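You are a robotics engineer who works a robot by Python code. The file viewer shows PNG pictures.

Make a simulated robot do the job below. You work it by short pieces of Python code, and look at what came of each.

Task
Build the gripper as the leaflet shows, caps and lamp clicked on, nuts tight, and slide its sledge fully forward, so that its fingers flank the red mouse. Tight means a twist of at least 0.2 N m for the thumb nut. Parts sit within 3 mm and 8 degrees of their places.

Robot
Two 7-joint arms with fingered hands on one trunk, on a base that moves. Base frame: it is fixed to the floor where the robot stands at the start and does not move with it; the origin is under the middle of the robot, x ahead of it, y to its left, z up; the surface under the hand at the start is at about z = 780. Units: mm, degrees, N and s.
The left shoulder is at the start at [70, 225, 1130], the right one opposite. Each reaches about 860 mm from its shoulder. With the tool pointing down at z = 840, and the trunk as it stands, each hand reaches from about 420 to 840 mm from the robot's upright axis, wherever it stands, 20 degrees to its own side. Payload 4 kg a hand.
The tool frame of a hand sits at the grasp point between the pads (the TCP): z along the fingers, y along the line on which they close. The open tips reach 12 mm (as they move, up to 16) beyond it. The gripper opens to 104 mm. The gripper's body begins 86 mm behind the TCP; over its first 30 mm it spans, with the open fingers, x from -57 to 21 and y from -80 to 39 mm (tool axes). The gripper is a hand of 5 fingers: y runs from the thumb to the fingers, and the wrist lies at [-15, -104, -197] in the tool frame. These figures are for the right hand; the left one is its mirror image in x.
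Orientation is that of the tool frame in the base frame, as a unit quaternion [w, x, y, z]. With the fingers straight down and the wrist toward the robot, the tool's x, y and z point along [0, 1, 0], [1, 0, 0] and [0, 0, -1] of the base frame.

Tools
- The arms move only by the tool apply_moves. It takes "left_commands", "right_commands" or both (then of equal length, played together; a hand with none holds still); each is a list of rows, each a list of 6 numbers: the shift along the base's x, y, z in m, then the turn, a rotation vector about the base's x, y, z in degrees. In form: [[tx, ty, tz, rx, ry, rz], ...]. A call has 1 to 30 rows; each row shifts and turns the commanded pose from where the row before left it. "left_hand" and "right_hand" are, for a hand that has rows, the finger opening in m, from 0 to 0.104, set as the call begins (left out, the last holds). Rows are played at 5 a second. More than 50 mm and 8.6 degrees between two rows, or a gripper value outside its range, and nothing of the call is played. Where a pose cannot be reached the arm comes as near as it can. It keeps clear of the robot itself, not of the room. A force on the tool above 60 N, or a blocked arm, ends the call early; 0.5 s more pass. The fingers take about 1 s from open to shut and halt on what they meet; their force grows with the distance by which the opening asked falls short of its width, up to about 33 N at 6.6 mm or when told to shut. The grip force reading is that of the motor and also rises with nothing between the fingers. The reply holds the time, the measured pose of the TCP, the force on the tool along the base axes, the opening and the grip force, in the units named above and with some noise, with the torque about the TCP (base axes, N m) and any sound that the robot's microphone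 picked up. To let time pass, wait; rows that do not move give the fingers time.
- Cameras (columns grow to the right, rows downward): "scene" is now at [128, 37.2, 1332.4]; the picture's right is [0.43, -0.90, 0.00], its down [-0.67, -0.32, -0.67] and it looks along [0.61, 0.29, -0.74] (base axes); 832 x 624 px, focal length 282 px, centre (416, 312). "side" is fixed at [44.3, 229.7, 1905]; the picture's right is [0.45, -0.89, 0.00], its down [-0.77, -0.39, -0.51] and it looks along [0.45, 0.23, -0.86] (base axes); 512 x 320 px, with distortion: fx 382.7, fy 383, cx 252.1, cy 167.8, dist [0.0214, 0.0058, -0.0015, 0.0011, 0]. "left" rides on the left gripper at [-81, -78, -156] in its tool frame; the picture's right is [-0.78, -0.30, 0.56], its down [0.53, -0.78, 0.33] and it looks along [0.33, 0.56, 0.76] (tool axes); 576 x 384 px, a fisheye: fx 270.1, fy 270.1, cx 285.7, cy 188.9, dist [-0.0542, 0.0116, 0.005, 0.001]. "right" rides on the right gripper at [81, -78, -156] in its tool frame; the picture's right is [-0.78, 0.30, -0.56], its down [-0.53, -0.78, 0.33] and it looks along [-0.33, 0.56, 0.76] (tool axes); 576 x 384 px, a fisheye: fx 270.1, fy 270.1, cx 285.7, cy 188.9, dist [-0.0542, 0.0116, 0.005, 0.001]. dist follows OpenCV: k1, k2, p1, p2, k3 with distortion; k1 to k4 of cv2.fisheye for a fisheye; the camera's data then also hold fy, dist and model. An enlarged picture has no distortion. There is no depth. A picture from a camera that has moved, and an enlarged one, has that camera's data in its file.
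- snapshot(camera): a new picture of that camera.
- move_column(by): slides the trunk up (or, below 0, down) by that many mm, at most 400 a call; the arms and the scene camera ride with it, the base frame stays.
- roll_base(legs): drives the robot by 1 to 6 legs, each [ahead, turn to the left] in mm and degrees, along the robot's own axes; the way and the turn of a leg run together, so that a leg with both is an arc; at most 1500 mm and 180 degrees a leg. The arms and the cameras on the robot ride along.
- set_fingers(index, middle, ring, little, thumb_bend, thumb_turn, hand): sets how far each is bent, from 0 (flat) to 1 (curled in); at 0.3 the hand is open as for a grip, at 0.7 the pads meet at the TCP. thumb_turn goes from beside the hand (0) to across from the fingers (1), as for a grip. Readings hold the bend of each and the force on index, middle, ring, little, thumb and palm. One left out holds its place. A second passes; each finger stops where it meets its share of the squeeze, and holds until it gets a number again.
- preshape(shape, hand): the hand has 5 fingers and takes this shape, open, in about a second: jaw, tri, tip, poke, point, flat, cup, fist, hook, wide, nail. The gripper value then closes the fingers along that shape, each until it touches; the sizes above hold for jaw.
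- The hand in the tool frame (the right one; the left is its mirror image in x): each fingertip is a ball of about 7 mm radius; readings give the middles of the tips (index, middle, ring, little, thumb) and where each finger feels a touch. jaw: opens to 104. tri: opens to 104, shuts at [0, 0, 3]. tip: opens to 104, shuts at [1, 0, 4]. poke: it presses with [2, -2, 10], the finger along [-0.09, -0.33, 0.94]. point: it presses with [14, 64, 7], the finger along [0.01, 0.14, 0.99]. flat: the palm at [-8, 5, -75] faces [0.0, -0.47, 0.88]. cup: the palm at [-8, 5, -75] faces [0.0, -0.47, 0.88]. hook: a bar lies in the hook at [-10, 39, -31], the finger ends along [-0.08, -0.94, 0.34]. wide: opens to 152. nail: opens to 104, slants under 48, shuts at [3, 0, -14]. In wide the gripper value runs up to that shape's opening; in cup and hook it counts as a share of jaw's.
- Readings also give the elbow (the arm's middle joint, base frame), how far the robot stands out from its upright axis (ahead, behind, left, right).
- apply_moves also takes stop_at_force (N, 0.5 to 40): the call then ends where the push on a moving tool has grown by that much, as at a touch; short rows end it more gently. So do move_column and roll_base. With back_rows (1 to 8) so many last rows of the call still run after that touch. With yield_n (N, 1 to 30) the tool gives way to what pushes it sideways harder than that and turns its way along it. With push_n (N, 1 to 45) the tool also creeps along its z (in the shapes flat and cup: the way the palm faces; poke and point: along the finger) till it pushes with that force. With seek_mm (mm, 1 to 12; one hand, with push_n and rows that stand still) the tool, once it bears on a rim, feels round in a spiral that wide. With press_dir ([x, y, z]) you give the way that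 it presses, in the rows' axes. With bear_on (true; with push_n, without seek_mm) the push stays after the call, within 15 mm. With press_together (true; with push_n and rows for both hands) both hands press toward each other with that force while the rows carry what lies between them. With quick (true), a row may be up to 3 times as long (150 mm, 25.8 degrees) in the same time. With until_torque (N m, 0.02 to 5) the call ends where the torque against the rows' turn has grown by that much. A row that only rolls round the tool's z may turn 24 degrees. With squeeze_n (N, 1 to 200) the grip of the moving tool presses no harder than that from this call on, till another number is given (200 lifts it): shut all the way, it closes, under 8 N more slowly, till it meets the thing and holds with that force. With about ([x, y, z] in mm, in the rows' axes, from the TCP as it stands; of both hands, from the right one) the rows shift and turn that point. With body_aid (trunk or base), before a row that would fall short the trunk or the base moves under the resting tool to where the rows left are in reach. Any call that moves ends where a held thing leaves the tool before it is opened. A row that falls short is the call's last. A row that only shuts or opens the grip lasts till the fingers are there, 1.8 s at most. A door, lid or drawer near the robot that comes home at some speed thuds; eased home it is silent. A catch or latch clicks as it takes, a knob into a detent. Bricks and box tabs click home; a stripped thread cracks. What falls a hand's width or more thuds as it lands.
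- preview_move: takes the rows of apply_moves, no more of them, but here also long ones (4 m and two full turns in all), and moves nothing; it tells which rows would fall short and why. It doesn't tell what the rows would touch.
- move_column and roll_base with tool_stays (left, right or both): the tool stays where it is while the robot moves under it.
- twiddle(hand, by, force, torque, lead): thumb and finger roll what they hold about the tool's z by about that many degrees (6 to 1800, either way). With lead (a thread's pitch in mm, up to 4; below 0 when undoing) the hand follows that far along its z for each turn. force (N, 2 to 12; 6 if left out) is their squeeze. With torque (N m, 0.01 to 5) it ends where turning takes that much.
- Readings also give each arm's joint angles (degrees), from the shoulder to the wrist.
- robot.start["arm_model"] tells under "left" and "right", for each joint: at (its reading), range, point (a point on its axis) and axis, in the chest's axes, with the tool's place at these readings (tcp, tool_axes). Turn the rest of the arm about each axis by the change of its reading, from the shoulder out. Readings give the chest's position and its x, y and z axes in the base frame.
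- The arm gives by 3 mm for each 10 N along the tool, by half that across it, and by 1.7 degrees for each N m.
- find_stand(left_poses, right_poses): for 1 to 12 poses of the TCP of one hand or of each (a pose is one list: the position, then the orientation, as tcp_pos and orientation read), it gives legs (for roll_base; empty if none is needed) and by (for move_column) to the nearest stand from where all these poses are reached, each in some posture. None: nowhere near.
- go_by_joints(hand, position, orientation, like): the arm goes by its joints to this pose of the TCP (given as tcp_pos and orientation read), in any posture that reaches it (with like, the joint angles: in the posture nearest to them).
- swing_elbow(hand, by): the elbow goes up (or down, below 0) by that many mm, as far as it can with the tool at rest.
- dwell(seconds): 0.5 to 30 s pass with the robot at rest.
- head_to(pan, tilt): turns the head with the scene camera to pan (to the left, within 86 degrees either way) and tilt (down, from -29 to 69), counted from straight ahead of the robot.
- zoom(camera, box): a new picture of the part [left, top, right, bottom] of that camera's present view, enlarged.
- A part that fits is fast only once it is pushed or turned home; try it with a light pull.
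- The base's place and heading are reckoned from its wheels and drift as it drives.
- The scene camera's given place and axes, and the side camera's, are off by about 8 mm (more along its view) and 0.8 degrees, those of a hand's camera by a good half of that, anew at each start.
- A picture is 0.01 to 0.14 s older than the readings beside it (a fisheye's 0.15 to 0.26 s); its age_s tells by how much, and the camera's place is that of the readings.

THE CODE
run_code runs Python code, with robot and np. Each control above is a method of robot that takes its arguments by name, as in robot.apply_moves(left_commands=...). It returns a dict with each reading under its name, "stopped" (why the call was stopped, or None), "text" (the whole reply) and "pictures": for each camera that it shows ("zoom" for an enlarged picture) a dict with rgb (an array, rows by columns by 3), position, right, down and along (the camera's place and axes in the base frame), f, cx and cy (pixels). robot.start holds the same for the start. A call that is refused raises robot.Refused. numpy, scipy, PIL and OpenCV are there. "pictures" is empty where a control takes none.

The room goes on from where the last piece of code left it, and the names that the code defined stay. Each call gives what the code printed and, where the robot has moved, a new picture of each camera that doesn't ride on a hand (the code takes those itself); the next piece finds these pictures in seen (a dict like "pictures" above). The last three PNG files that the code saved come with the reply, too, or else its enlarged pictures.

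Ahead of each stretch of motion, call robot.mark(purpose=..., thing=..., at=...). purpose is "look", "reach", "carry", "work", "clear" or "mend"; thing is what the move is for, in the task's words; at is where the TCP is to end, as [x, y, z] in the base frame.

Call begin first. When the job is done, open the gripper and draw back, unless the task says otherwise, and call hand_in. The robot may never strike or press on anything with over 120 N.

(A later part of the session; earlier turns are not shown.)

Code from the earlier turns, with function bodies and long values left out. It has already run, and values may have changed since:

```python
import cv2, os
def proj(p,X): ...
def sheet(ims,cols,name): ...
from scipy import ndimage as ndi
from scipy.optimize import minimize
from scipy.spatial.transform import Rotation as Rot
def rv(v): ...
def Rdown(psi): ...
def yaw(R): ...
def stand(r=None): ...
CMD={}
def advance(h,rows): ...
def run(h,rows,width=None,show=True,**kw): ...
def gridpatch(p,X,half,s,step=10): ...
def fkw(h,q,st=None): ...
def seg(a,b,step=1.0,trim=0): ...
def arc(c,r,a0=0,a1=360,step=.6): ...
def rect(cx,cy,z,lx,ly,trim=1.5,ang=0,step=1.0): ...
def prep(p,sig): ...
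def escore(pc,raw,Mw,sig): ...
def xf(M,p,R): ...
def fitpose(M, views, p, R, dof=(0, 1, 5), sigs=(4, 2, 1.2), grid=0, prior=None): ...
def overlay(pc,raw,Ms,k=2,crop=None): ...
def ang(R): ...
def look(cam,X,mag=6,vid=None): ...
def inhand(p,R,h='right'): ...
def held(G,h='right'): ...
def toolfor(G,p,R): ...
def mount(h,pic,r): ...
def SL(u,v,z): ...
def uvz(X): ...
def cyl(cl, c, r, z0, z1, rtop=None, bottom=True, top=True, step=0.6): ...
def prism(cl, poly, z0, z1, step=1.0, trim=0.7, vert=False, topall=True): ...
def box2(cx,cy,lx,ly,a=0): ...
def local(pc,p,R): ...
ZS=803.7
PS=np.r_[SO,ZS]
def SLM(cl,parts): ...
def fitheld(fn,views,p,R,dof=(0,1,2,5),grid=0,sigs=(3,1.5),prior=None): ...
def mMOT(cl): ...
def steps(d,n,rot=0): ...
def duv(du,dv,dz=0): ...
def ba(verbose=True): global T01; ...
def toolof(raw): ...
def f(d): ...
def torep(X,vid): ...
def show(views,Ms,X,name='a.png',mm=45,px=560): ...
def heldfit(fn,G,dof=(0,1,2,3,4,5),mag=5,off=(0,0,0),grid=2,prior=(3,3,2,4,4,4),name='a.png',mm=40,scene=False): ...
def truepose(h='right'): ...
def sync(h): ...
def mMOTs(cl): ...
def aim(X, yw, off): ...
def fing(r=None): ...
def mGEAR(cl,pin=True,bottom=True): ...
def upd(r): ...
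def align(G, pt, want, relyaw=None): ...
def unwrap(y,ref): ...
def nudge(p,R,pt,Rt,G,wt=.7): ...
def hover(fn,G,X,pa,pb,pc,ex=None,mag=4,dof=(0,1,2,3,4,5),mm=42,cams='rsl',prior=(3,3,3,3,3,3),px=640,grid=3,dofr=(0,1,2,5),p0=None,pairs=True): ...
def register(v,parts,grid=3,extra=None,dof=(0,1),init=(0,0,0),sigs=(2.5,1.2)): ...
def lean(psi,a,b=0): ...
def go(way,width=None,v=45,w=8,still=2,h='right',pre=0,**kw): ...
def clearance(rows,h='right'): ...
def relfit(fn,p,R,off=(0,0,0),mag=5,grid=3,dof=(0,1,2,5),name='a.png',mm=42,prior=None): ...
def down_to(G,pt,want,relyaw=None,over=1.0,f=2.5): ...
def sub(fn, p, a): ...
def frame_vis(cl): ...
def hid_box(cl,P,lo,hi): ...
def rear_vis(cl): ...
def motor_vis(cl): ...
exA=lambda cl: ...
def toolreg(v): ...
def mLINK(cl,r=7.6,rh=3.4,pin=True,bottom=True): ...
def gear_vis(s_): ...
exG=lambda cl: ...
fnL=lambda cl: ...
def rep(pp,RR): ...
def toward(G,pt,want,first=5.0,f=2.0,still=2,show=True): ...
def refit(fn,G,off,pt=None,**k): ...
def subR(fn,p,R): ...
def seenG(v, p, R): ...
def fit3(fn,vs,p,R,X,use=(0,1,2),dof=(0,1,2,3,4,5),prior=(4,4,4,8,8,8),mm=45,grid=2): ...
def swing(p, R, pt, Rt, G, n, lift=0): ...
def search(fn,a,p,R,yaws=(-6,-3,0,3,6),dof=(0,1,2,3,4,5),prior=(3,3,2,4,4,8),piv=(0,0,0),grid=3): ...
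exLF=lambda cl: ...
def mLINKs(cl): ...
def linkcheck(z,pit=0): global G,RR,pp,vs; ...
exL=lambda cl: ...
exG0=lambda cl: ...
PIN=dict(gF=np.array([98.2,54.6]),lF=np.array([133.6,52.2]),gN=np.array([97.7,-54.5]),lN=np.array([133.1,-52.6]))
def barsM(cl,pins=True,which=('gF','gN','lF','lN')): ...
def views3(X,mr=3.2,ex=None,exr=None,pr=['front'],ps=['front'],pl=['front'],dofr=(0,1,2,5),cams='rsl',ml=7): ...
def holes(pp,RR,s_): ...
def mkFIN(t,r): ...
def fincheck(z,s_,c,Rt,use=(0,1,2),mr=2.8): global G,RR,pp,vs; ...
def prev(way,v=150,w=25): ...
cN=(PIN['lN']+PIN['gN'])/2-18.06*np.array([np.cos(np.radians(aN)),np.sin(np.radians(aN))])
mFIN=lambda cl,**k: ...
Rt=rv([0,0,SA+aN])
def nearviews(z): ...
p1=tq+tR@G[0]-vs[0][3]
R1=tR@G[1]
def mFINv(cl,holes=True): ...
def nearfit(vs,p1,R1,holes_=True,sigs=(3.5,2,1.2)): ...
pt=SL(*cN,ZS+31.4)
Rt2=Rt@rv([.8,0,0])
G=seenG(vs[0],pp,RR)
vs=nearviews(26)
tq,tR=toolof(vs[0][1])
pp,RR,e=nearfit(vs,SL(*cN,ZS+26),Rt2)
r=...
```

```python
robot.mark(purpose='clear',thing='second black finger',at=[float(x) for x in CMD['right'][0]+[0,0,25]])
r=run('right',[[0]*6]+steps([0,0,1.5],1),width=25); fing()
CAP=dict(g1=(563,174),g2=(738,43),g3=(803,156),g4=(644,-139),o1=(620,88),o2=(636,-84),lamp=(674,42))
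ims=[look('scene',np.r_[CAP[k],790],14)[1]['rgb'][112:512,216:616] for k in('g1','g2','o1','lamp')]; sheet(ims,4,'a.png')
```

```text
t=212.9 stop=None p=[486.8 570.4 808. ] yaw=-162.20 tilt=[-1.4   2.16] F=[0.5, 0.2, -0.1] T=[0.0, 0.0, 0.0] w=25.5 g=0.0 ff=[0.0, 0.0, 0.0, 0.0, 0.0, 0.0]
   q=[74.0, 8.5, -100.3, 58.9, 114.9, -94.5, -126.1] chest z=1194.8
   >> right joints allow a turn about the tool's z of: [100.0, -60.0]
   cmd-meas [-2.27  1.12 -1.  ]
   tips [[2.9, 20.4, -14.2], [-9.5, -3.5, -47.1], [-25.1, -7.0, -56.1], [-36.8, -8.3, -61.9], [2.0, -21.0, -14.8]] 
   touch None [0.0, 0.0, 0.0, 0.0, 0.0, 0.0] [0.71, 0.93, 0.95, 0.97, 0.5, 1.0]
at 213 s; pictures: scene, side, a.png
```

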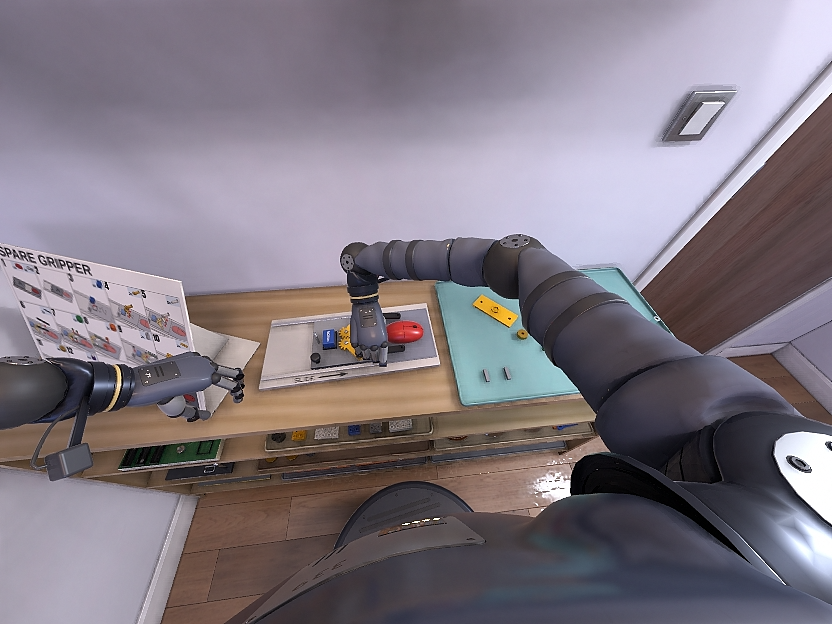

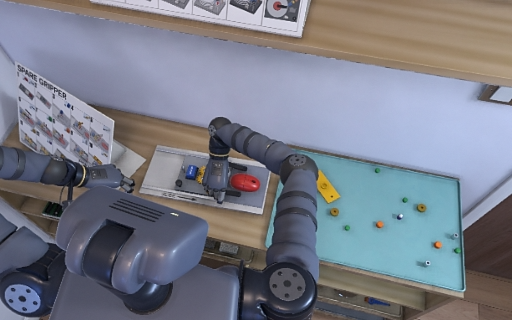

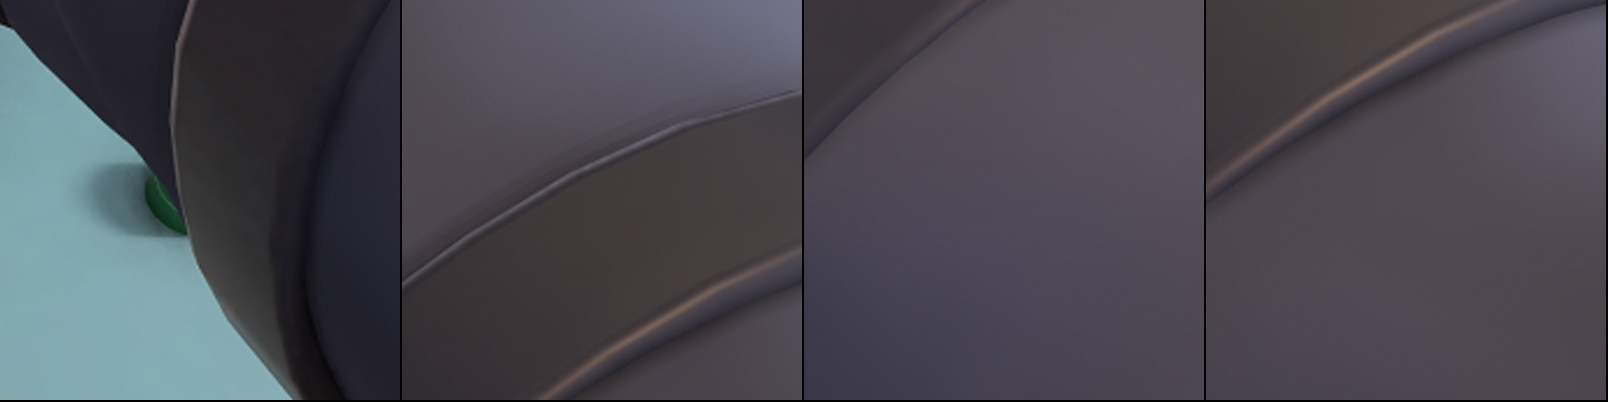

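```python
sync('right'); p0=CMD['right'][0]; y0=unwrap(yaw(CMD['right'][1]),198); l0=np.degrees(Rot.from_matrix(CMD['right'][1]@Rdown(y0).T).as_rotvec())
yw=85; tgt=np.r_[CAP['g1'],798]-1.8*Rdown(yw)[:,0]
robot.mark(purpose='reach',thing='first green cap',at=[float(x) for x in tgt-[0,0,20]])
way=[(p0+[0,0,26],y0,l0),(p0+[16,-80,42],y0-20,l0*.5),(tgt+[-8,45,30],yw+12),(tgt,yw)]
r=go(way,v=42,w=7.5,still=3)
a=look('right',np.r_[CAP['g1'],791],8); b=look('scene',np.r_[CAP['g1'],791],14); sheet([a[1]['rgb'],b[1]['rgb']],2,'a.png')
X=SL(140,0,ZS+16); sheet([look('scene',X,5)[1]['rgb'],look('left',X,4.5)[1]['rgb']],2,'b.png')
```

```text
rows 20 wall 97
t=217.1 stop=None p=[565.4 174.  799.7] yaw=84.73 tilt=[0.01 0.23] F=[0.8, 0.3, 0.5] T=[-0.02, 0.02, 0.02] w=25.5 g=0.1 ff=[0.1, 0.0, 0.1, 0.0, 0.1, 0.0]
   q=[59.6, 87.6, -95.4, 94.4, 132.9, -41.3, -86.8] chest z=1194.7
   >> right joints allow a turn about the tool's z of: [30.0, -140.0]
   cmd-meas [-0.61 -0.16 -1.7 ]
at 217 s; pictures: scene, side, a.png, b.png
```

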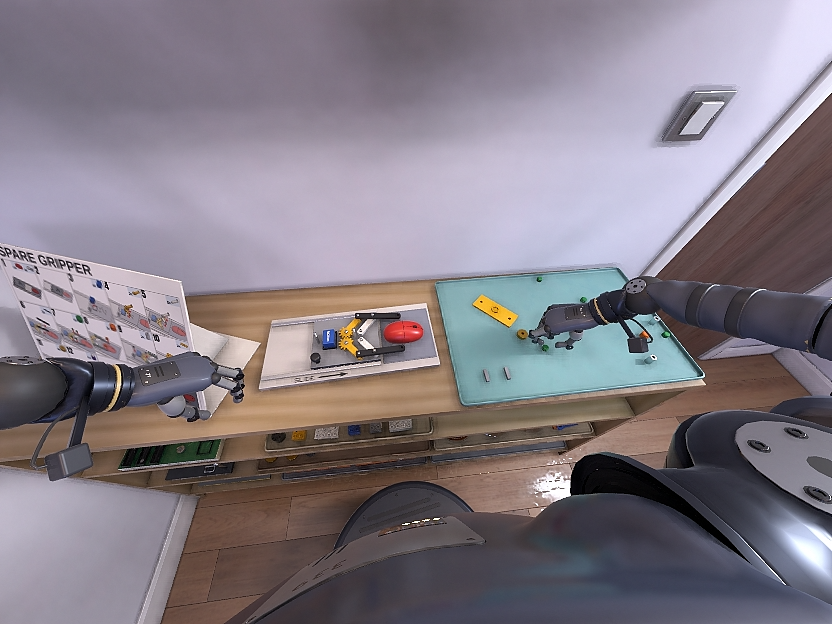

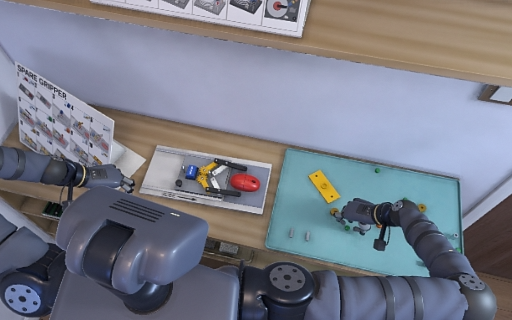

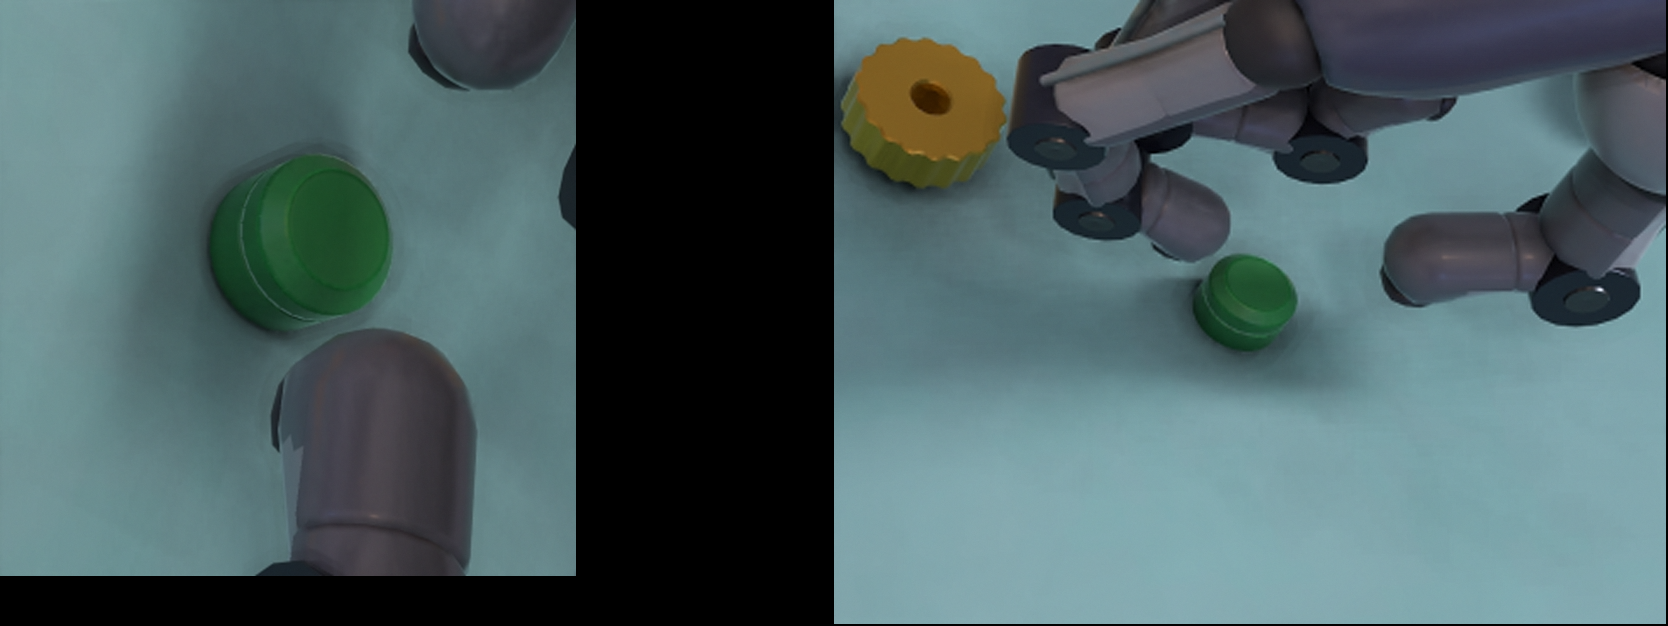

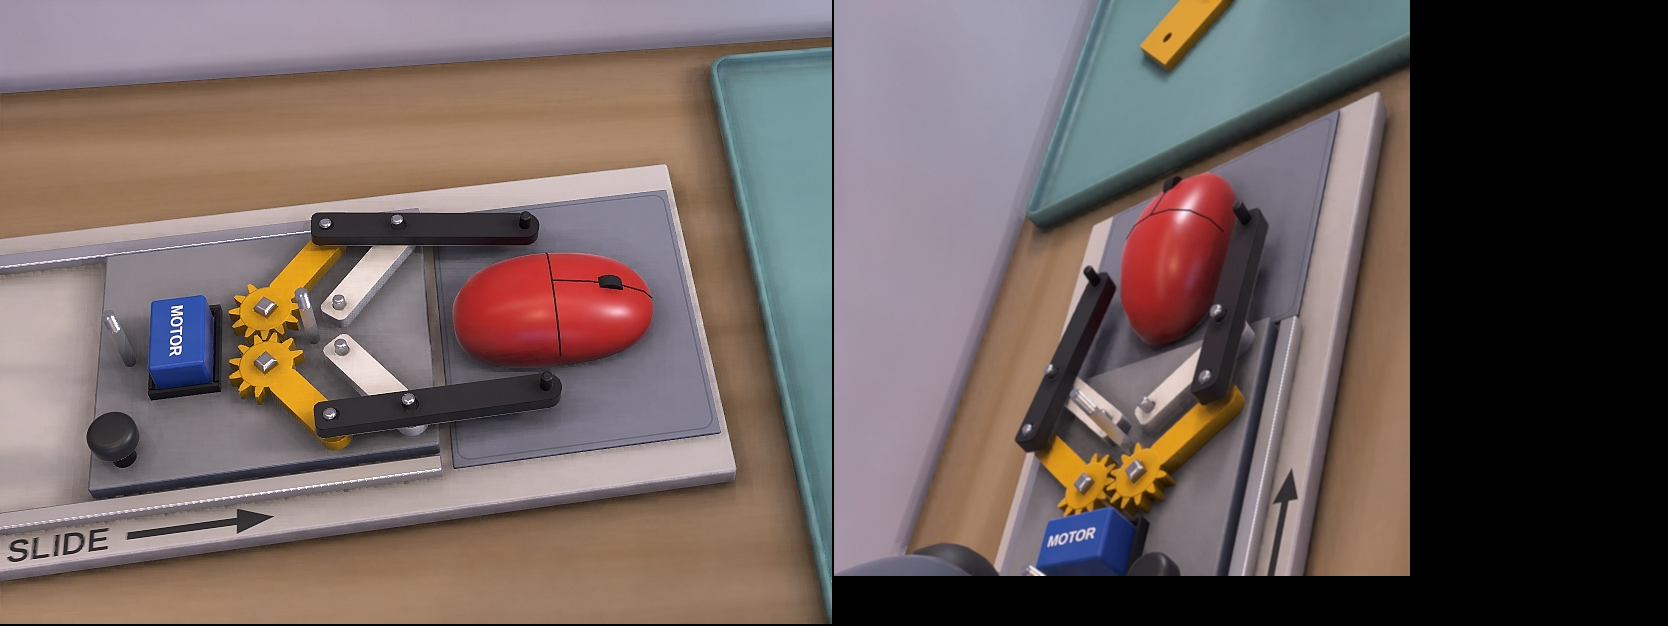

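```python
def mkCAP(r,hs,h,rt,hg):
    def f(cl):
        az=np.degrees(np.arctan2(cl[1],cl[0])); o=[arc([0,0,0],r,az-90,az+90,.5),arc([0,0,hg],r,az-80,az+80,1.5),arc([0,0,hs],r,0,360,.7),arc([0,0,h],rt,0,360,.7)]
        for s_ in(-90,90):
            q=r*np.array([np.cos(np.radians(az+s_)),np.sin(np.radians(az+s_))]); o.append(seg([*q,0],[*q,hs],.6))
        return np.vstack(o)
    return f
def shapefit(mk,x0,views,p0s,sigs=(3,2)):
    x=np.r_[x0,np.ravel([p[:2] for p in p0s])]; n=len(x0)
    for sg in sigs:
        def f(x):
            s=0
            for i,v in enumerate(views):
                p=np.r_[x[n+2*i:n+2*i+2],p0s[i][2]]; s+=escore(v[0],v[1],xf(mk(*x[:n])(v[0]['position']-p),p,np.eye(3)),sg)
            return -s+.004*np.sum((x[:n]-x0)**2)
        x=minimize(f,x,method='Nelder-Mead',options=dict(initial_simplex=np.vstack([x,x+.35*np.eye(len(x))]),xatol=.01,fatol=1e-5,maxiter=2500)).x
    return x[:n],[np.r_[x[n+2*i:n+2*i+2],p0s[i][2]] for i in range(len(views))]
x0=np.array([7,7.8,10,4.8,5]); ps=[fitheld(mkCAP(*x0),[v],np.r_[CAP['g1'],785.3],np.eye(3),dof=(0,1),grid=5,sigs=(4,2.5))[0] for v in(a,b)]
xg,ps=shapefit(mkCAP,x0,[a,b],ps); print(xg,ps)
mG=mkCAP(*xg)
ims=[overlay(v[0],v[1],[xf(mG(v[0]['position']-p),p,np.eye(3))],k=k,crop=(p+[0,0,5],250)) for v,p,k in zip((a,b),ps,(2,3.5))]; sheet(ims,2,'a.png')
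def fixedviews(X,ex=None,ms=6,ml=7):
    ex=ex or (lambda cl: np.vstack([(lambda M: M[np.abs(M[:,1])<40])(barsM(cl,False)),motor_vis(cl)]))
    vs=[register(look('scene',X,ms),['front'],extra=ex,init=(1.0,0,1.55),grid=1.5),register(look('left',X,ml),['front'],extra=ex,init=(.4,.8,3.75),grid=2.5)]; print([v[3] for v in vs]); return vs
v2=fixedviews(SL(125,0,ZS+16),ml=5.5)
mTOP=lambda cl: np.vstack([arc([0,0,0],1.75,0,360,.3),arc([0,0,-1.3],2.95,0,360,.5)])
Ms=[[],[]]
for k in PIN:
    p_,R_,M=fitheld(mTOP,v2,SL(*PIN[k],ZS+22.4),np.eye(3),dof=(0,1),grid=1.5,sigs=(1.5,1.0)); q,_,_=fitheld(mTOP,v2[:1],p_,np.eye(3),dof=(0,1),grid=1,sigs=(1.2,1.0)); print(k,PIN[k],uvz(p_)[:2],uvz(q)[:2]); Ms[0].append(M[0]); Ms[1].append(M[1])
show(v2,[np.vstack(m) for m in Ms],SL(116,0,ZS+20),mm=70,px=950,name='b.png')
```

```text
[ 7.35  9.14 11.25  5.68  5.48] [array([563.62, 177.69, 785.3 ]), array([565.58, 174.4 , 785.3 ])]
[array([ 1.13, -0.17,  1.55]), array([-0.34,  1.1 ,  3.75])]
gF [98.2 54.6] [98.1  54.69] [98.05 54.76]
lF [133.6  52.2] [133.87  51.94] [133.88  52.03]
gN [ 97.7 -54.5] [ 96.99 -55.26] [ 97.11 -55.12]
lN [133.1 -52.6] [133.02 -52.67] [133.06 -52.52]
at 217 s; pictures: a.png, b.png
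```

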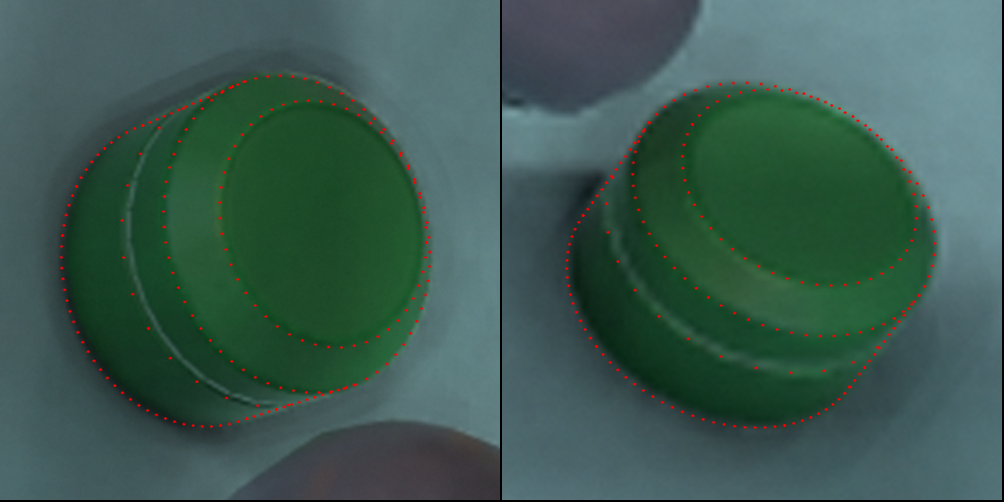

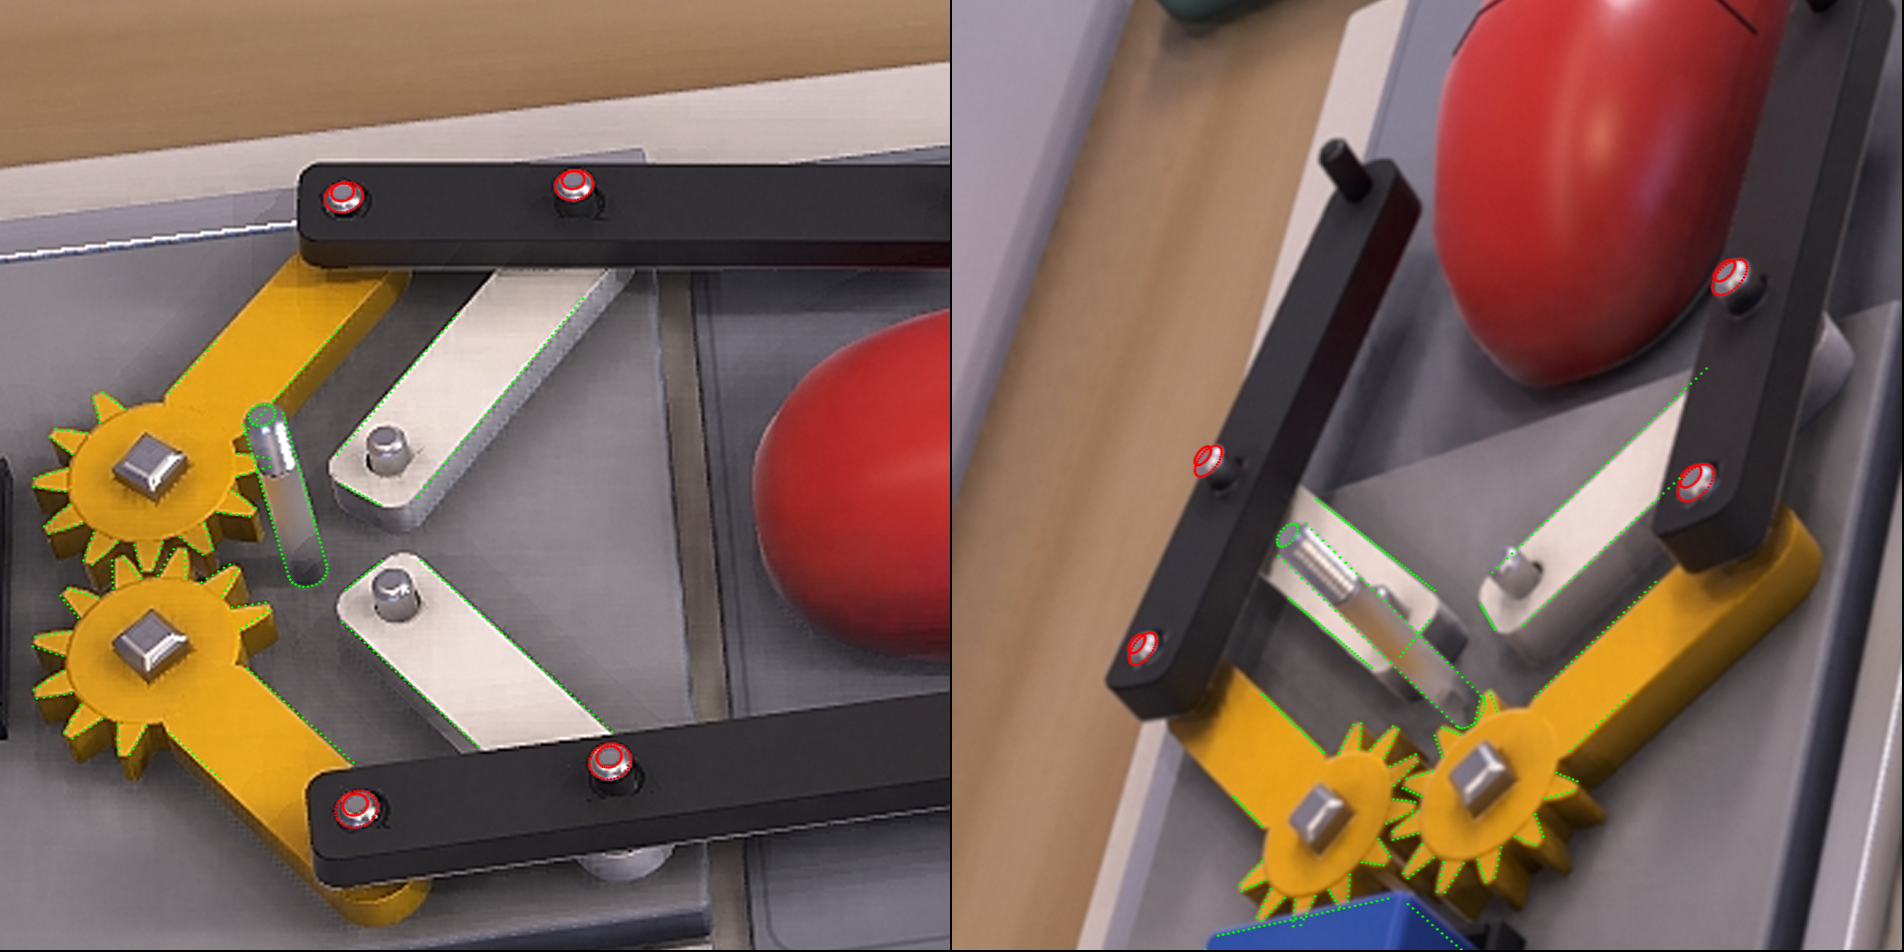

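```python
PIN=dict(gF=np.array([98.1,54.7]),lF=np.array([133.9,52.0]),gN=np.array([97.05,-55.2]),lN=np.array([133.05,-52.6]))
mG=mkCAP(7.3,9.05,11.15,5.6,5.6)
ZT=785.3
def seeround(fn,p,zt=None,mag=7,grid=4,mm=22,name='a.png',h=5,free=False):
    # upright round part; zt: how far its base lies under the TCP if known from touch, else from the readings
    a=look('right',p+[0,0,h],mag); tq,tR=toolof(a[1]); p=np.array(p,float)
    if zt is not None: p[2]=tq[2]-zt
    p,R,Ms=fitheld(fn,[a],p,np.eye(3),dof=(0,1),grid=grid,sigs=(4,2.5,1.8))
    G=(tR.T@(p-tq),tR.T); print('base in tool',G[0],'world',p,'score',round(float(escore(a[0],a[1],Ms[0],1.8)),2)); show([a],Ms,p+[0,0,h],mm=mm,px=600,name=name); return p,G
def over(G,want,dz,first=4,f=2.0,still=0):
    # bring the part's base point over the tool point want (level shift), going down by dz
    R=CMD['right'][1]; d=R@(G[0]-np.array(want,float)); print('shift',d,dz); a=min(first,dz*.4)
    rows=steps([d[0],d[1],-a],1)
    if dz-a>.05: rows+=steps([0,0,-(dz-a)],max(1,int(np.ceil((dz-a)/5))))
    return run('right',rows+[[0]*6]*still,stop_at_force=f)
p,G=seeround(mG,ps[0],name='b.png')
r=over(G,(2.2,-.5,-7),G[0][2]+7-3.5)
r=run('right',[[0]*6]*3,push_n=3); fing()
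p,G=seeround(mG,p,zt=-7)
```

```text
base in tool [ 1.12  2.03 13.73] world [563.58 177.74 785.3 ] score 1.12
shift [  1.3    2.42 -20.73] 17.229378540576327
t=218.2 stop=None p=[567.1 176.3 781.6] yaw=84.84 tilt=[0.01 0.23] F=[0.2, -0.1, 0.3] T=[0.01, 0.0, 0.01] w=25.5 g=0.0 ff=[0.0, 0.0, 0.1, 0.0, 0.0, 0.1]
   q=[57.9, 85.5, -96.0, 92.5, 134.6, -39.6, -89.2] chest z=1194.7
   >> right joints allow a turn about the tool's z of: [30.0, -140.0]
   cmd-meas [-1.01 -0.03 -0.83]
t=219.1 stop=None p=[567.9 176.3 777.9] yaw=84.84 tilt=[0.01 0.23] F=[0.4, 0.0, 1.4] T=[0.01, 0.0, 0.0] w=25.7 g=0.0 ff=[1.0, 0.1, 0.0, 0.1, 0.0, 0.0]
   q=[57.5, 85.1, -96.1, 92.0, 135.1, -39.3, -89.8] chest z=1194.7
   >> right joints allow a turn about the tool's z of: [30.0, -140.0]
   cmd-meas [-0.52  1.03 -0.24]
   tips [[2.9, 20.4, -14.2], [-8.7, -4.5, -47.2], [-25.1, -7.0, -56.1], [-36.8, -8.3, -61.9], [2.0, -21.0, -14.8]] 
   touch [[5.8, 15.8, -6.6], None, None, None, None] [1.0, 0.1, 0.0, 0.1, 0.0, 0.0] [0.71, 0.93, 0.95, 0.97, 0.5, 1.0]
base in tool [ 2.91 -1.86 -6.99] world [564.34 175.75 784.66] score 1.17
at 219 s; pictures: scene, side, b.png, a.png
```

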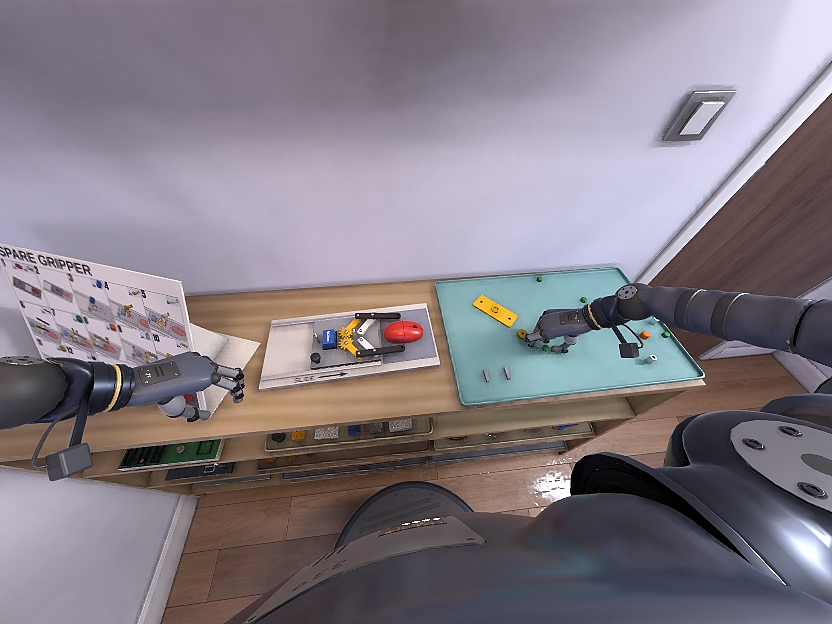

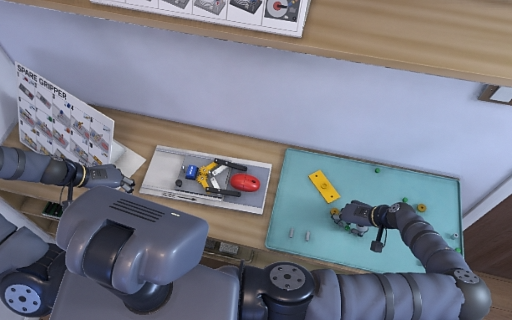

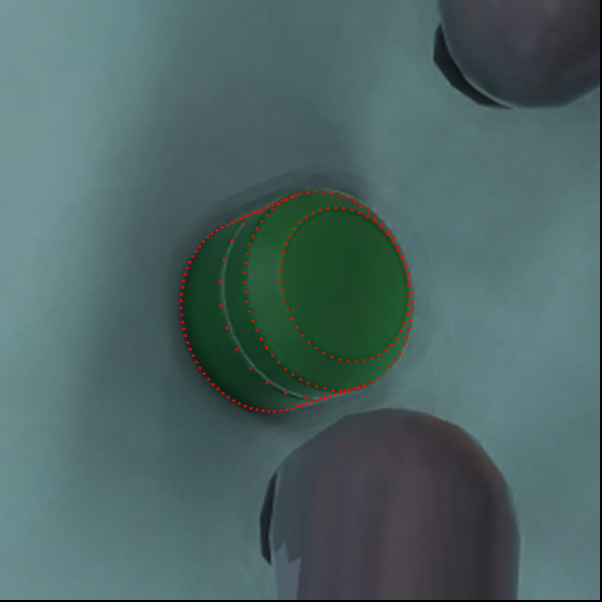

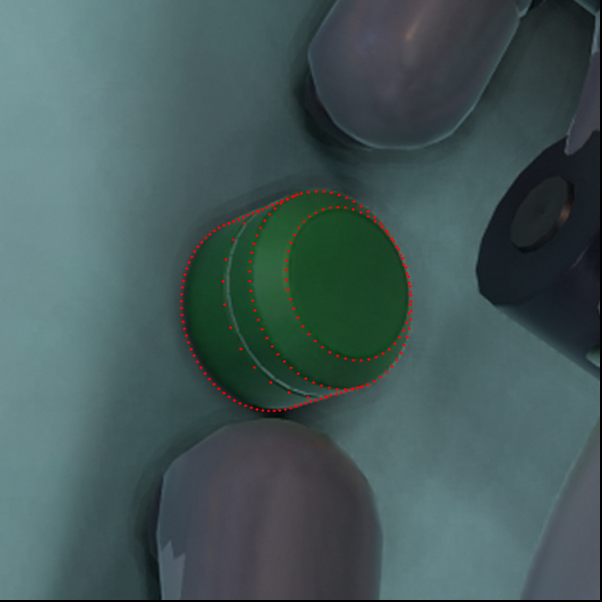

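```python
r=run('right',[[0]*6]*3,width=0,squeeze_n=8,push_n=3); fing()
robot.mark(purpose='carry',thing='first green cap',at=[float(x) for x in SL(*PIN['gF'],ZS+9)])
if r['right_gripper_width']>6:
    r=run('right',steps([0,0,16],2)+[[0]*6]); fing()
def seeheld(fn,G,mag=7,name='a.png',h=5,dof=(0,1,3,4),mm=22):
    tq,tR=truepose(); a=look('right',tq+tR@(G[0]+G[1]@[0,0,h]),mag); tq,tR=toolof(a[1])
    p,R,Ms=fitheld(fn,[a],tq+tR@G[0],tR@G[1],dof=(0,1),grid=3,sigs=(4,2.5))
    p,R,Ms=fitheld(fn,[a],p,R,dof=dof,sigs=(2.5,1.8),prior=[(3,3,1.5,5,5,5)[i] for i in dof])
    G=(tR.T@(p-tq),tR.T@R); print('base in tool',G[0],'axis',R[:,2],'score',round(float(escore(a[0],a[1],Ms[0],1.8)),2)); show([a],Ms,p+R@[0,0,h],mm=mm,px=600,name=name); return G
G=seeheld(mG,(np.array([2.5,-1,-7.]),G[1]))
```

```text
t=221.4 stop=None p=[567.6 176.4 777.6] yaw=84.84 tilt=[0.01 0.23] F=[0.0, -1.0, 3.0] T=[0.06, -0.04, 0.0] w=10.9 g=7.5 ff=[10.4, 0.0, 0.1, 0.0, 8.6, 0.0]
   q=[57.4, 85.1, -96.0, 91.9, 135.3, -39.3, -90.0] chest z=1194.7
   >> right joints allow a turn about the tool's z of: [30.0, -140.0]
   cmd-meas [-0.61  0.94 -0.24]
   tips [[3.2, 12.2, -13.7], [-8.8, -3.2, -58.1], [-25.2, -5.5, -64.8], [-36.6, -6.4, -69.7], [2.0, -14.6, -16.2]] 
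   touch [[3.8, 7.8, -10.3], None, None, None, [2.4, -7.4, -12.9]] [10.4, 0.0, 0.1, 0.0, 8.6, 0.0] [0.74, 1.0, 1.0, 1.0, 0.5, 1.0]
t=222.2 stop=None p=[567.8 177.1 792.1] yaw=84.84 tilt=[-0.1   0.23] F=[0.2, 1.0, 0.1] T=[-0.02, 0.01, -0.04] w=10.5 g=7.8 ff=[7.0, 0.0, 0.0, 0.0, 7.2, 0.0]
   q=[58.5, 86.6, -95.0, 93.6, 133.2, -40.6, -87.4] chest z=1194.7
   >> right joints allow a turn about the tool's z of: [30.0, -140.0]
   cmd-meas [-0.81  0.24  1.26]
   tips [[3.2, 12.2, -13.7], [-8.5, -2.5, -57.5], [-25.0, -4.3, -66.4], [-37.2, -5.3, -70.9], [2.0, -14.6, -16.2]] 
   touch [[2.9, 6.7, -11.3], None, None, None, [2.8, -8.2, -13.0]] [7.0, 0.0, 0.0, 0.0, 7.2, 0.0] [0.74, 1.0, 1.0, 1.0, 0.5, 1.0]
base in tool [ 2.33 -0.55 -7.  ] axis [ 0.02 -0.    1.  ] score 0.98
at 222 s; pictures: scene, side, a.png
```

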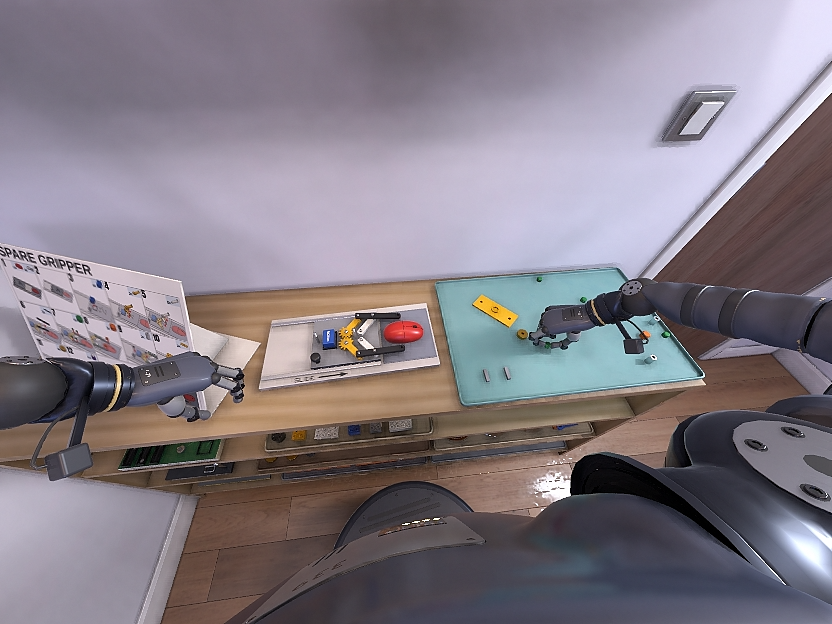

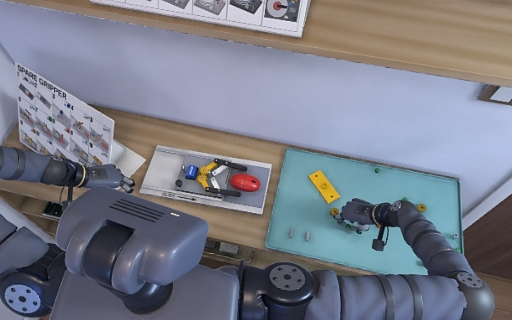

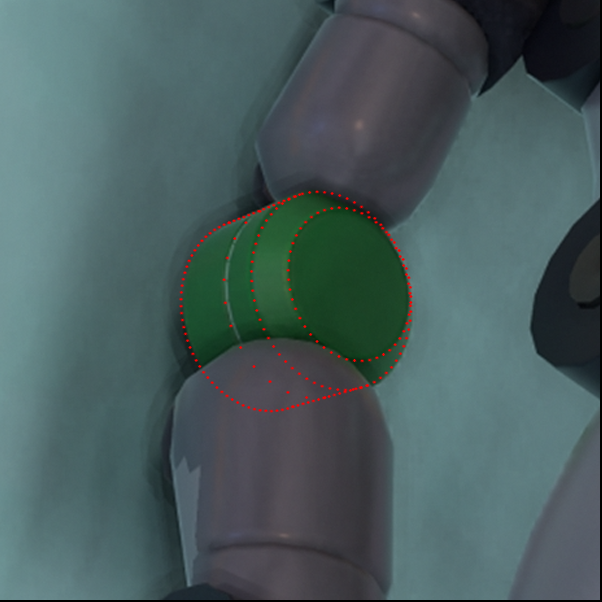

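```python
def toolround(G,base,yw,ln=(0,0,0)):
    return np.array(base,float)-rv(ln)@Rdown(yw)@G[0]
G=(G[0],np.array(Rdown(0).T))
yw=25; tp=toolround(G,SL(*PIN['gF'],ZS+26.3),yw); p0=CMD['right'][0]
way=[(p0+[0,24,30],80),((580,420,848),48),(tp+duv(45,0,22),yw+2),(tp+duv(4,0,10),yw),(tp,yw)]
r=go(way,v=42,w=7,still=3); fing()
def exB(cl):
    M=barsM(cl,False); return M[np.abs(M[:,1])<41]
def capviews(X,fn,G,cams='rsl',mr=3.2,ex=exB,use=None,mm=30,dof=(0,1,2),h=5,pr=['front']):
    vs=[]; Xm=X*.6+.4*SL(88,0,ZS+8)
    if 'r' in cams: vs.append(register(look('right',Xm,mr),pr,extra=ex,dof=(0,1,2,5),init=(0,1,1.5),grid=3.5))
    if 's' in cams: vs.append(register(look('scene',Xm,6),['front'],extra=ex,init=(1.05,0,1.55),grid=1.5))
    if 'l' in cams: vs.append(register(look('left',Xm,6),['front'],extra=ex,init=(.3,.9,3.75),grid=2.5))
    print([(v[3],round(float(v[4]),2)) for v in vs])
    tq,tR=toolof(vs[0][1]); v=vs[0]; p=PS+rv([0,0,-v[4]])@(tq+tR@G[0]-PS-v[3]); R=tR@G[1]
    p,_,_=fitheld(fn,vs[:1],p,R,dof=(0,1),grid=2,sigs=(3,1.8,1.2)); print('hand view',uvz(p)-[0,0,ZS]); out=p
    for s_ in([[0,i] for i in range(1,len(vs))]+([list(range(len(vs)))] if len(vs)>2 else [])):
        q,R2,_=fitheld(fn,[vs[i] for i in s_],p,R,dof=dof,sigs=(2.5,1.6,1.2),prior=[(4,4,3,4,4,4)[i] for i in dof]); print(s_,uvz(q)-[0,0,ZS],R2[:,2])
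        if use is None or s_==use: out,Ro=q,R2
    if len(vs)==1: Ro=R
    show(vs,[xf(fn(local(v[0],out,Ro)),out,Ro) for v in vs],out+[0,0,h-6],mm=mm,px=640); return out,Ro,vs
pc_,Rc_,vs=capviews(SL(*PIN['gF'],ZS+28),mG,G); print(uvz(pc_)[:2]-PIN['gF'])
```

```text
rows 16 wall 95
t=225.5 stop=None p=[577.8 642.6 820.3] yaw=25.16 tilt=[-0.09 -0.35] F=[-0.4, 0.4, -0.3] T=[-0.01, -0.01, -0.04] w=10.3 g=8.4 ff=[6.7, 0.1, 0.0, 0.1, 6.8, 0.1]
   q=[62.3, 19.0, -84.9, 90.2, 27.9, -73.9, 74.8] chest z=1195.5
   >> right joints allow a turn about the tool's z of: [100.0, -130.0]
   cmd-meas [0.25 2.2  2.7 ]
   tips [[3.2, 12.2, -13.7], [-8.5, -2.5, -57.5], [-25.0, -4.3, -66.4], [-37.2, -5.3, -70.9], [2.8, -13.1, -15.4]] 
   touch [[3.6, 7.1, -10.9], None, None, None, [2.4, -7.9, -12.5]] [6.7, 0.1, 0.0, 0.1, 6.8, 0.1] [0.74, 1.0, 1.0, 1.0, 0.5, 1.0]
[(array([1.  , 1.25, 2.54]), 0.16), (array([ 1.08, -0.21,  1.55]), 0.0), (array([-0.15,  1.44,  3.75]), 0.0)]
hand view [96.95 54.33 23.26]
[0, 1] [95.46 52.74 21.73] [-0.01  0.    1.  ]
[0, 2] [97.35 55.19 22.32] [-0.01  0.    1.  ]
[0, 1, 2] [97.37 55.02 22.2 ] [-0.01  0.    1.  ]
[-0.73  0.32]
at 226 s; pictures: scene, side, a.png
```

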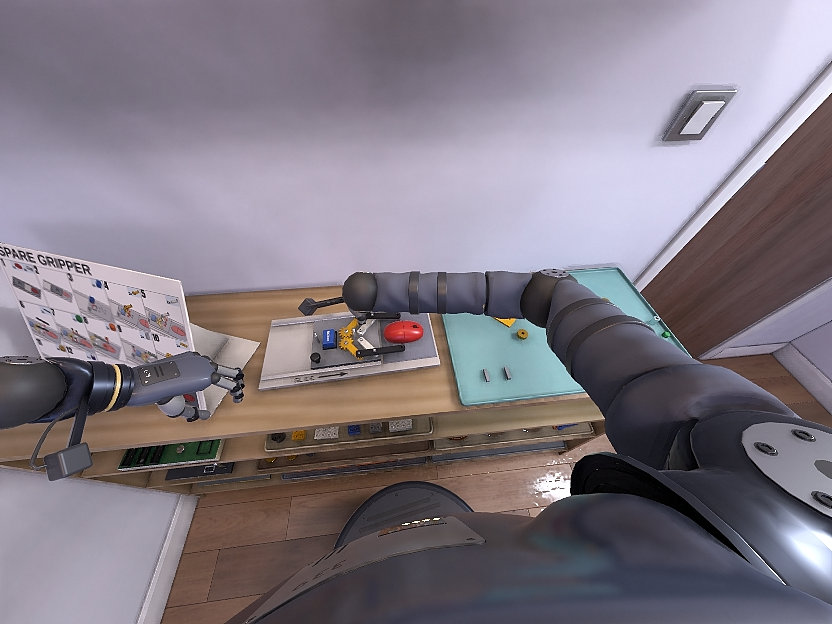

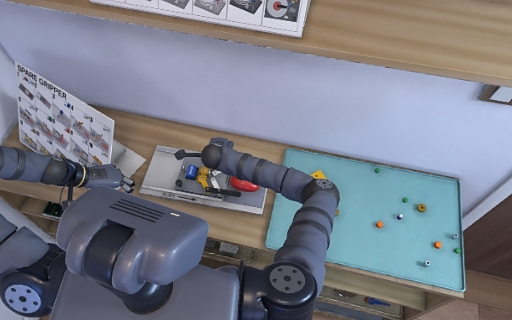

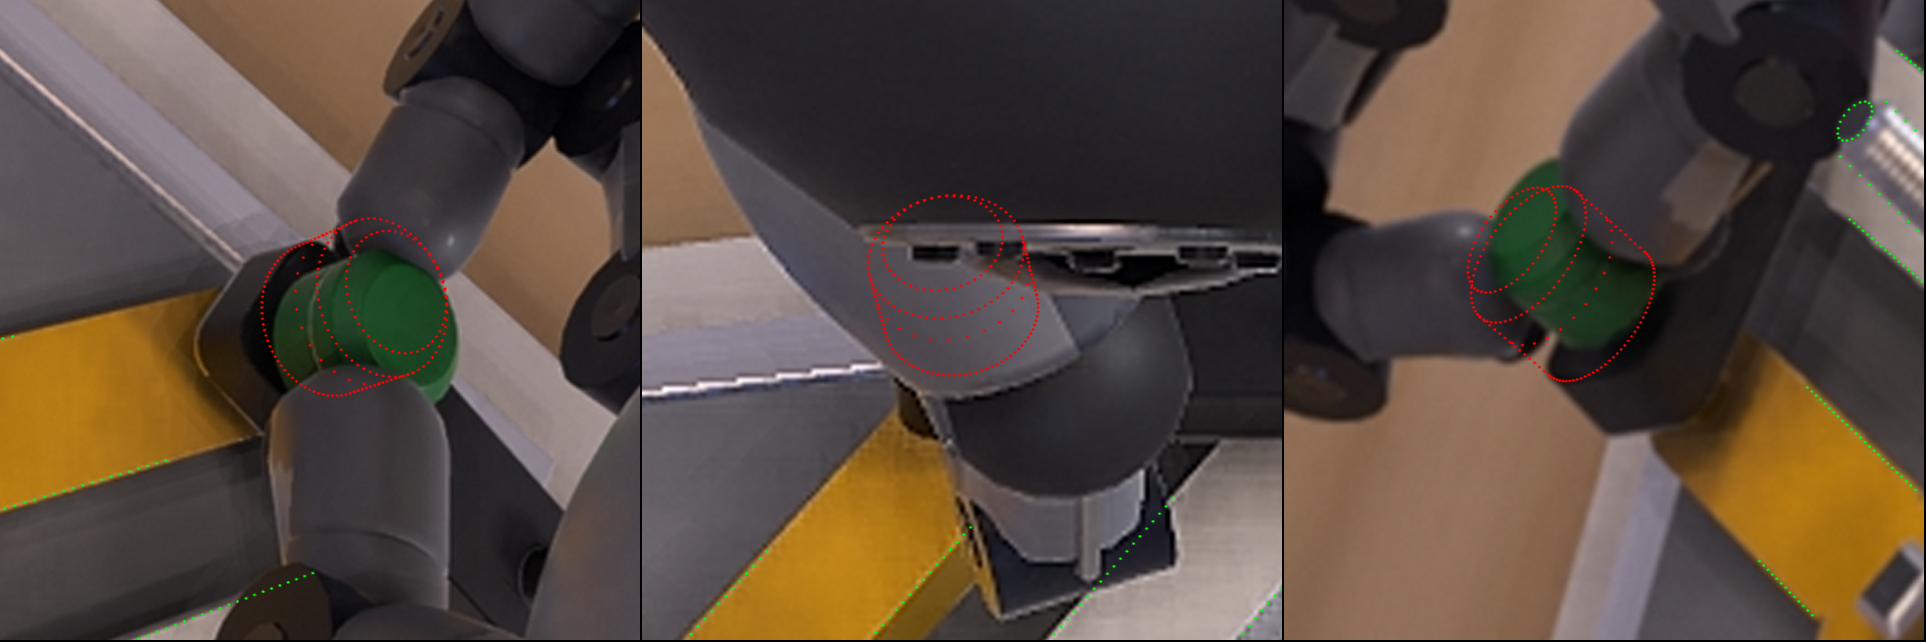

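```python
def colmask(rgb,col):
    x=rgb.astype(float)+4; r_,g_,b_=x[...,0],x[...,1],x[...,2]
    if col=='green': m=(g_/np.maximum(r_,b_)-1.15)/.3
    if col=='orange': m=np.minimum((r_/b_-2.0)/1.0,(r_/g_-1.55)/.25)
    if col=='purple': m=np.minimum((b_/g_-1.45)/.35,(r_/g_-1.05)/.15)
    return np.clip(m,0,1).astype(np.float32)
def silh(prof,n=28):
    a=np.linspace(0,2*np.pi,n,endpoint=False); return np.vstack([np.c_[r*np.cos(a),r*np.sin(a),np.full(n,z)] for r,z in prof])
SG=silh([(7.3,0),(7.3,9.05),(5.6,11.15)],40)
class CV:
    def __init__(s,v,col,X,rad=13):
        s.pc=v[0]; m=colmask(v[1]['rgb'],col); c=proj(s.pc,X)[0]; e=np.cross(X-s.pc['position'],[0,0,1.]); s.sc=np.linalg.norm(proj(s.pc,X+e/np.linalg.norm(e))[0]-c)
        yy,xx=np.mgrid[:m.shape[0],:m.shape[1]]; m*=np.hypot(xx-c[0],yy-c[1])<rad*s.sc*1.3; s.m=m
        b=m>.5; s.n=b.sum(); er=ndi.binary_erosion(b); s.edge=np.c_[np.nonzero(b&~er)[::-1]].astype(float)
    def cost(s,P):
        if s.n<30: return 0.
        h=cv2.convexHull(proj(s.pc,P).astype(np.float32))[:,0].astype(float); t=np.roll(h,-1,0)-h; L_=np.linalg.norm(t,axis=1); k=L_>1e-6; h,t,L_=h[k],t[k],L_[k]; n=np.c_[t[:,1],-t[:,0]]/L_[:,None]
        n*=np.sign(np.sum(n*(h-h.mean(0)),1))[:,None]
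        d=((s.edge@n.T-np.sum(n*h,1)).max(1)+.6)/s.sc    # mm outside the outline
        return np.mean(np.where(d>0,d**2/.06,1-np.exp(-d**2/.12)))
def colfit(S,col,views,p,R,dof=(0,1,2),prior=(4,4,3,4,4,4),h=5,grid=3):
    cvs=[CV(v,col,p+R@[0,0,h]) for v in views]; pr=np.array([prior[i] for i in dof],float)
    def un(x):
        e=np.zeros(6); e[list(dof)]=x; return p+e[:3],rv(e[3:])@R
    def f(x):
        q,Q=un(x); return sum(c.cost(S@Q.T+q) for c in cvs)+.02*np.sum((x/pr)**2)
    x=np.zeros(len(dof)); x[:2]=min((f(np.r_[a,b,x[2:]]),(a,b)) for a in np.arange(-grid,grid+.1,.5) for b in np.arange(-grid,grid+.1,.5))[1]
    for st in(.8,.3): x=minimize(f,x,method='Nelder-Mead',options=dict(initial_simplex=np.vstack([x,x+st*np.diag([1 if d<3 else 3 for d in dof])]),xatol=.01,fatol=1e-5)).x
    q,Q=un(x); return q,Q,[round(float(c.cost(S@Q.T+q)),2) for c in cvs]
v=vs[0]; tq,tR=toolof(v[1]); p=PS+rv([0,0,-v[4]])@(tq+tR@G[0]-PS-v[3]); R=tR@G[1]; print('pred',uvz(p)-[0,0,ZS])
q,_,c=colfit(SG,'green',vs[:1],p,R,dof=(0,1)); print(uvz(q)-[0,0,ZS],c)
q,Q,c=colfit(SG,'green',[vs[0],vs[2]],q,R); print(uvz(q)-[0,0,ZS],c)
q2,Q2,c=colfit(SG,'green',[vs[0],vs[2]],q,R,dof=(0,1,2,3,4)); print(uvz(q2)-[0,0,ZS],Q2[:,2],c)
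show([vs[0],vs[2]],[xf(mG(local(v[0],q,Q)),q,Q) for v in(vs[0],vs[2])],q,mm=24,px=700)
```

```text
pred [99.57 53.03 23.26]
[99.09 52.24 23.26] [0.59]
[98.99 51.93 23.6 ] [0.59, 0.85]
[99.22 52.12 22.61] [ 0.09 -0.02  1.  ] [0.61, 0.66]
at 226 s; pictures: a.png
```

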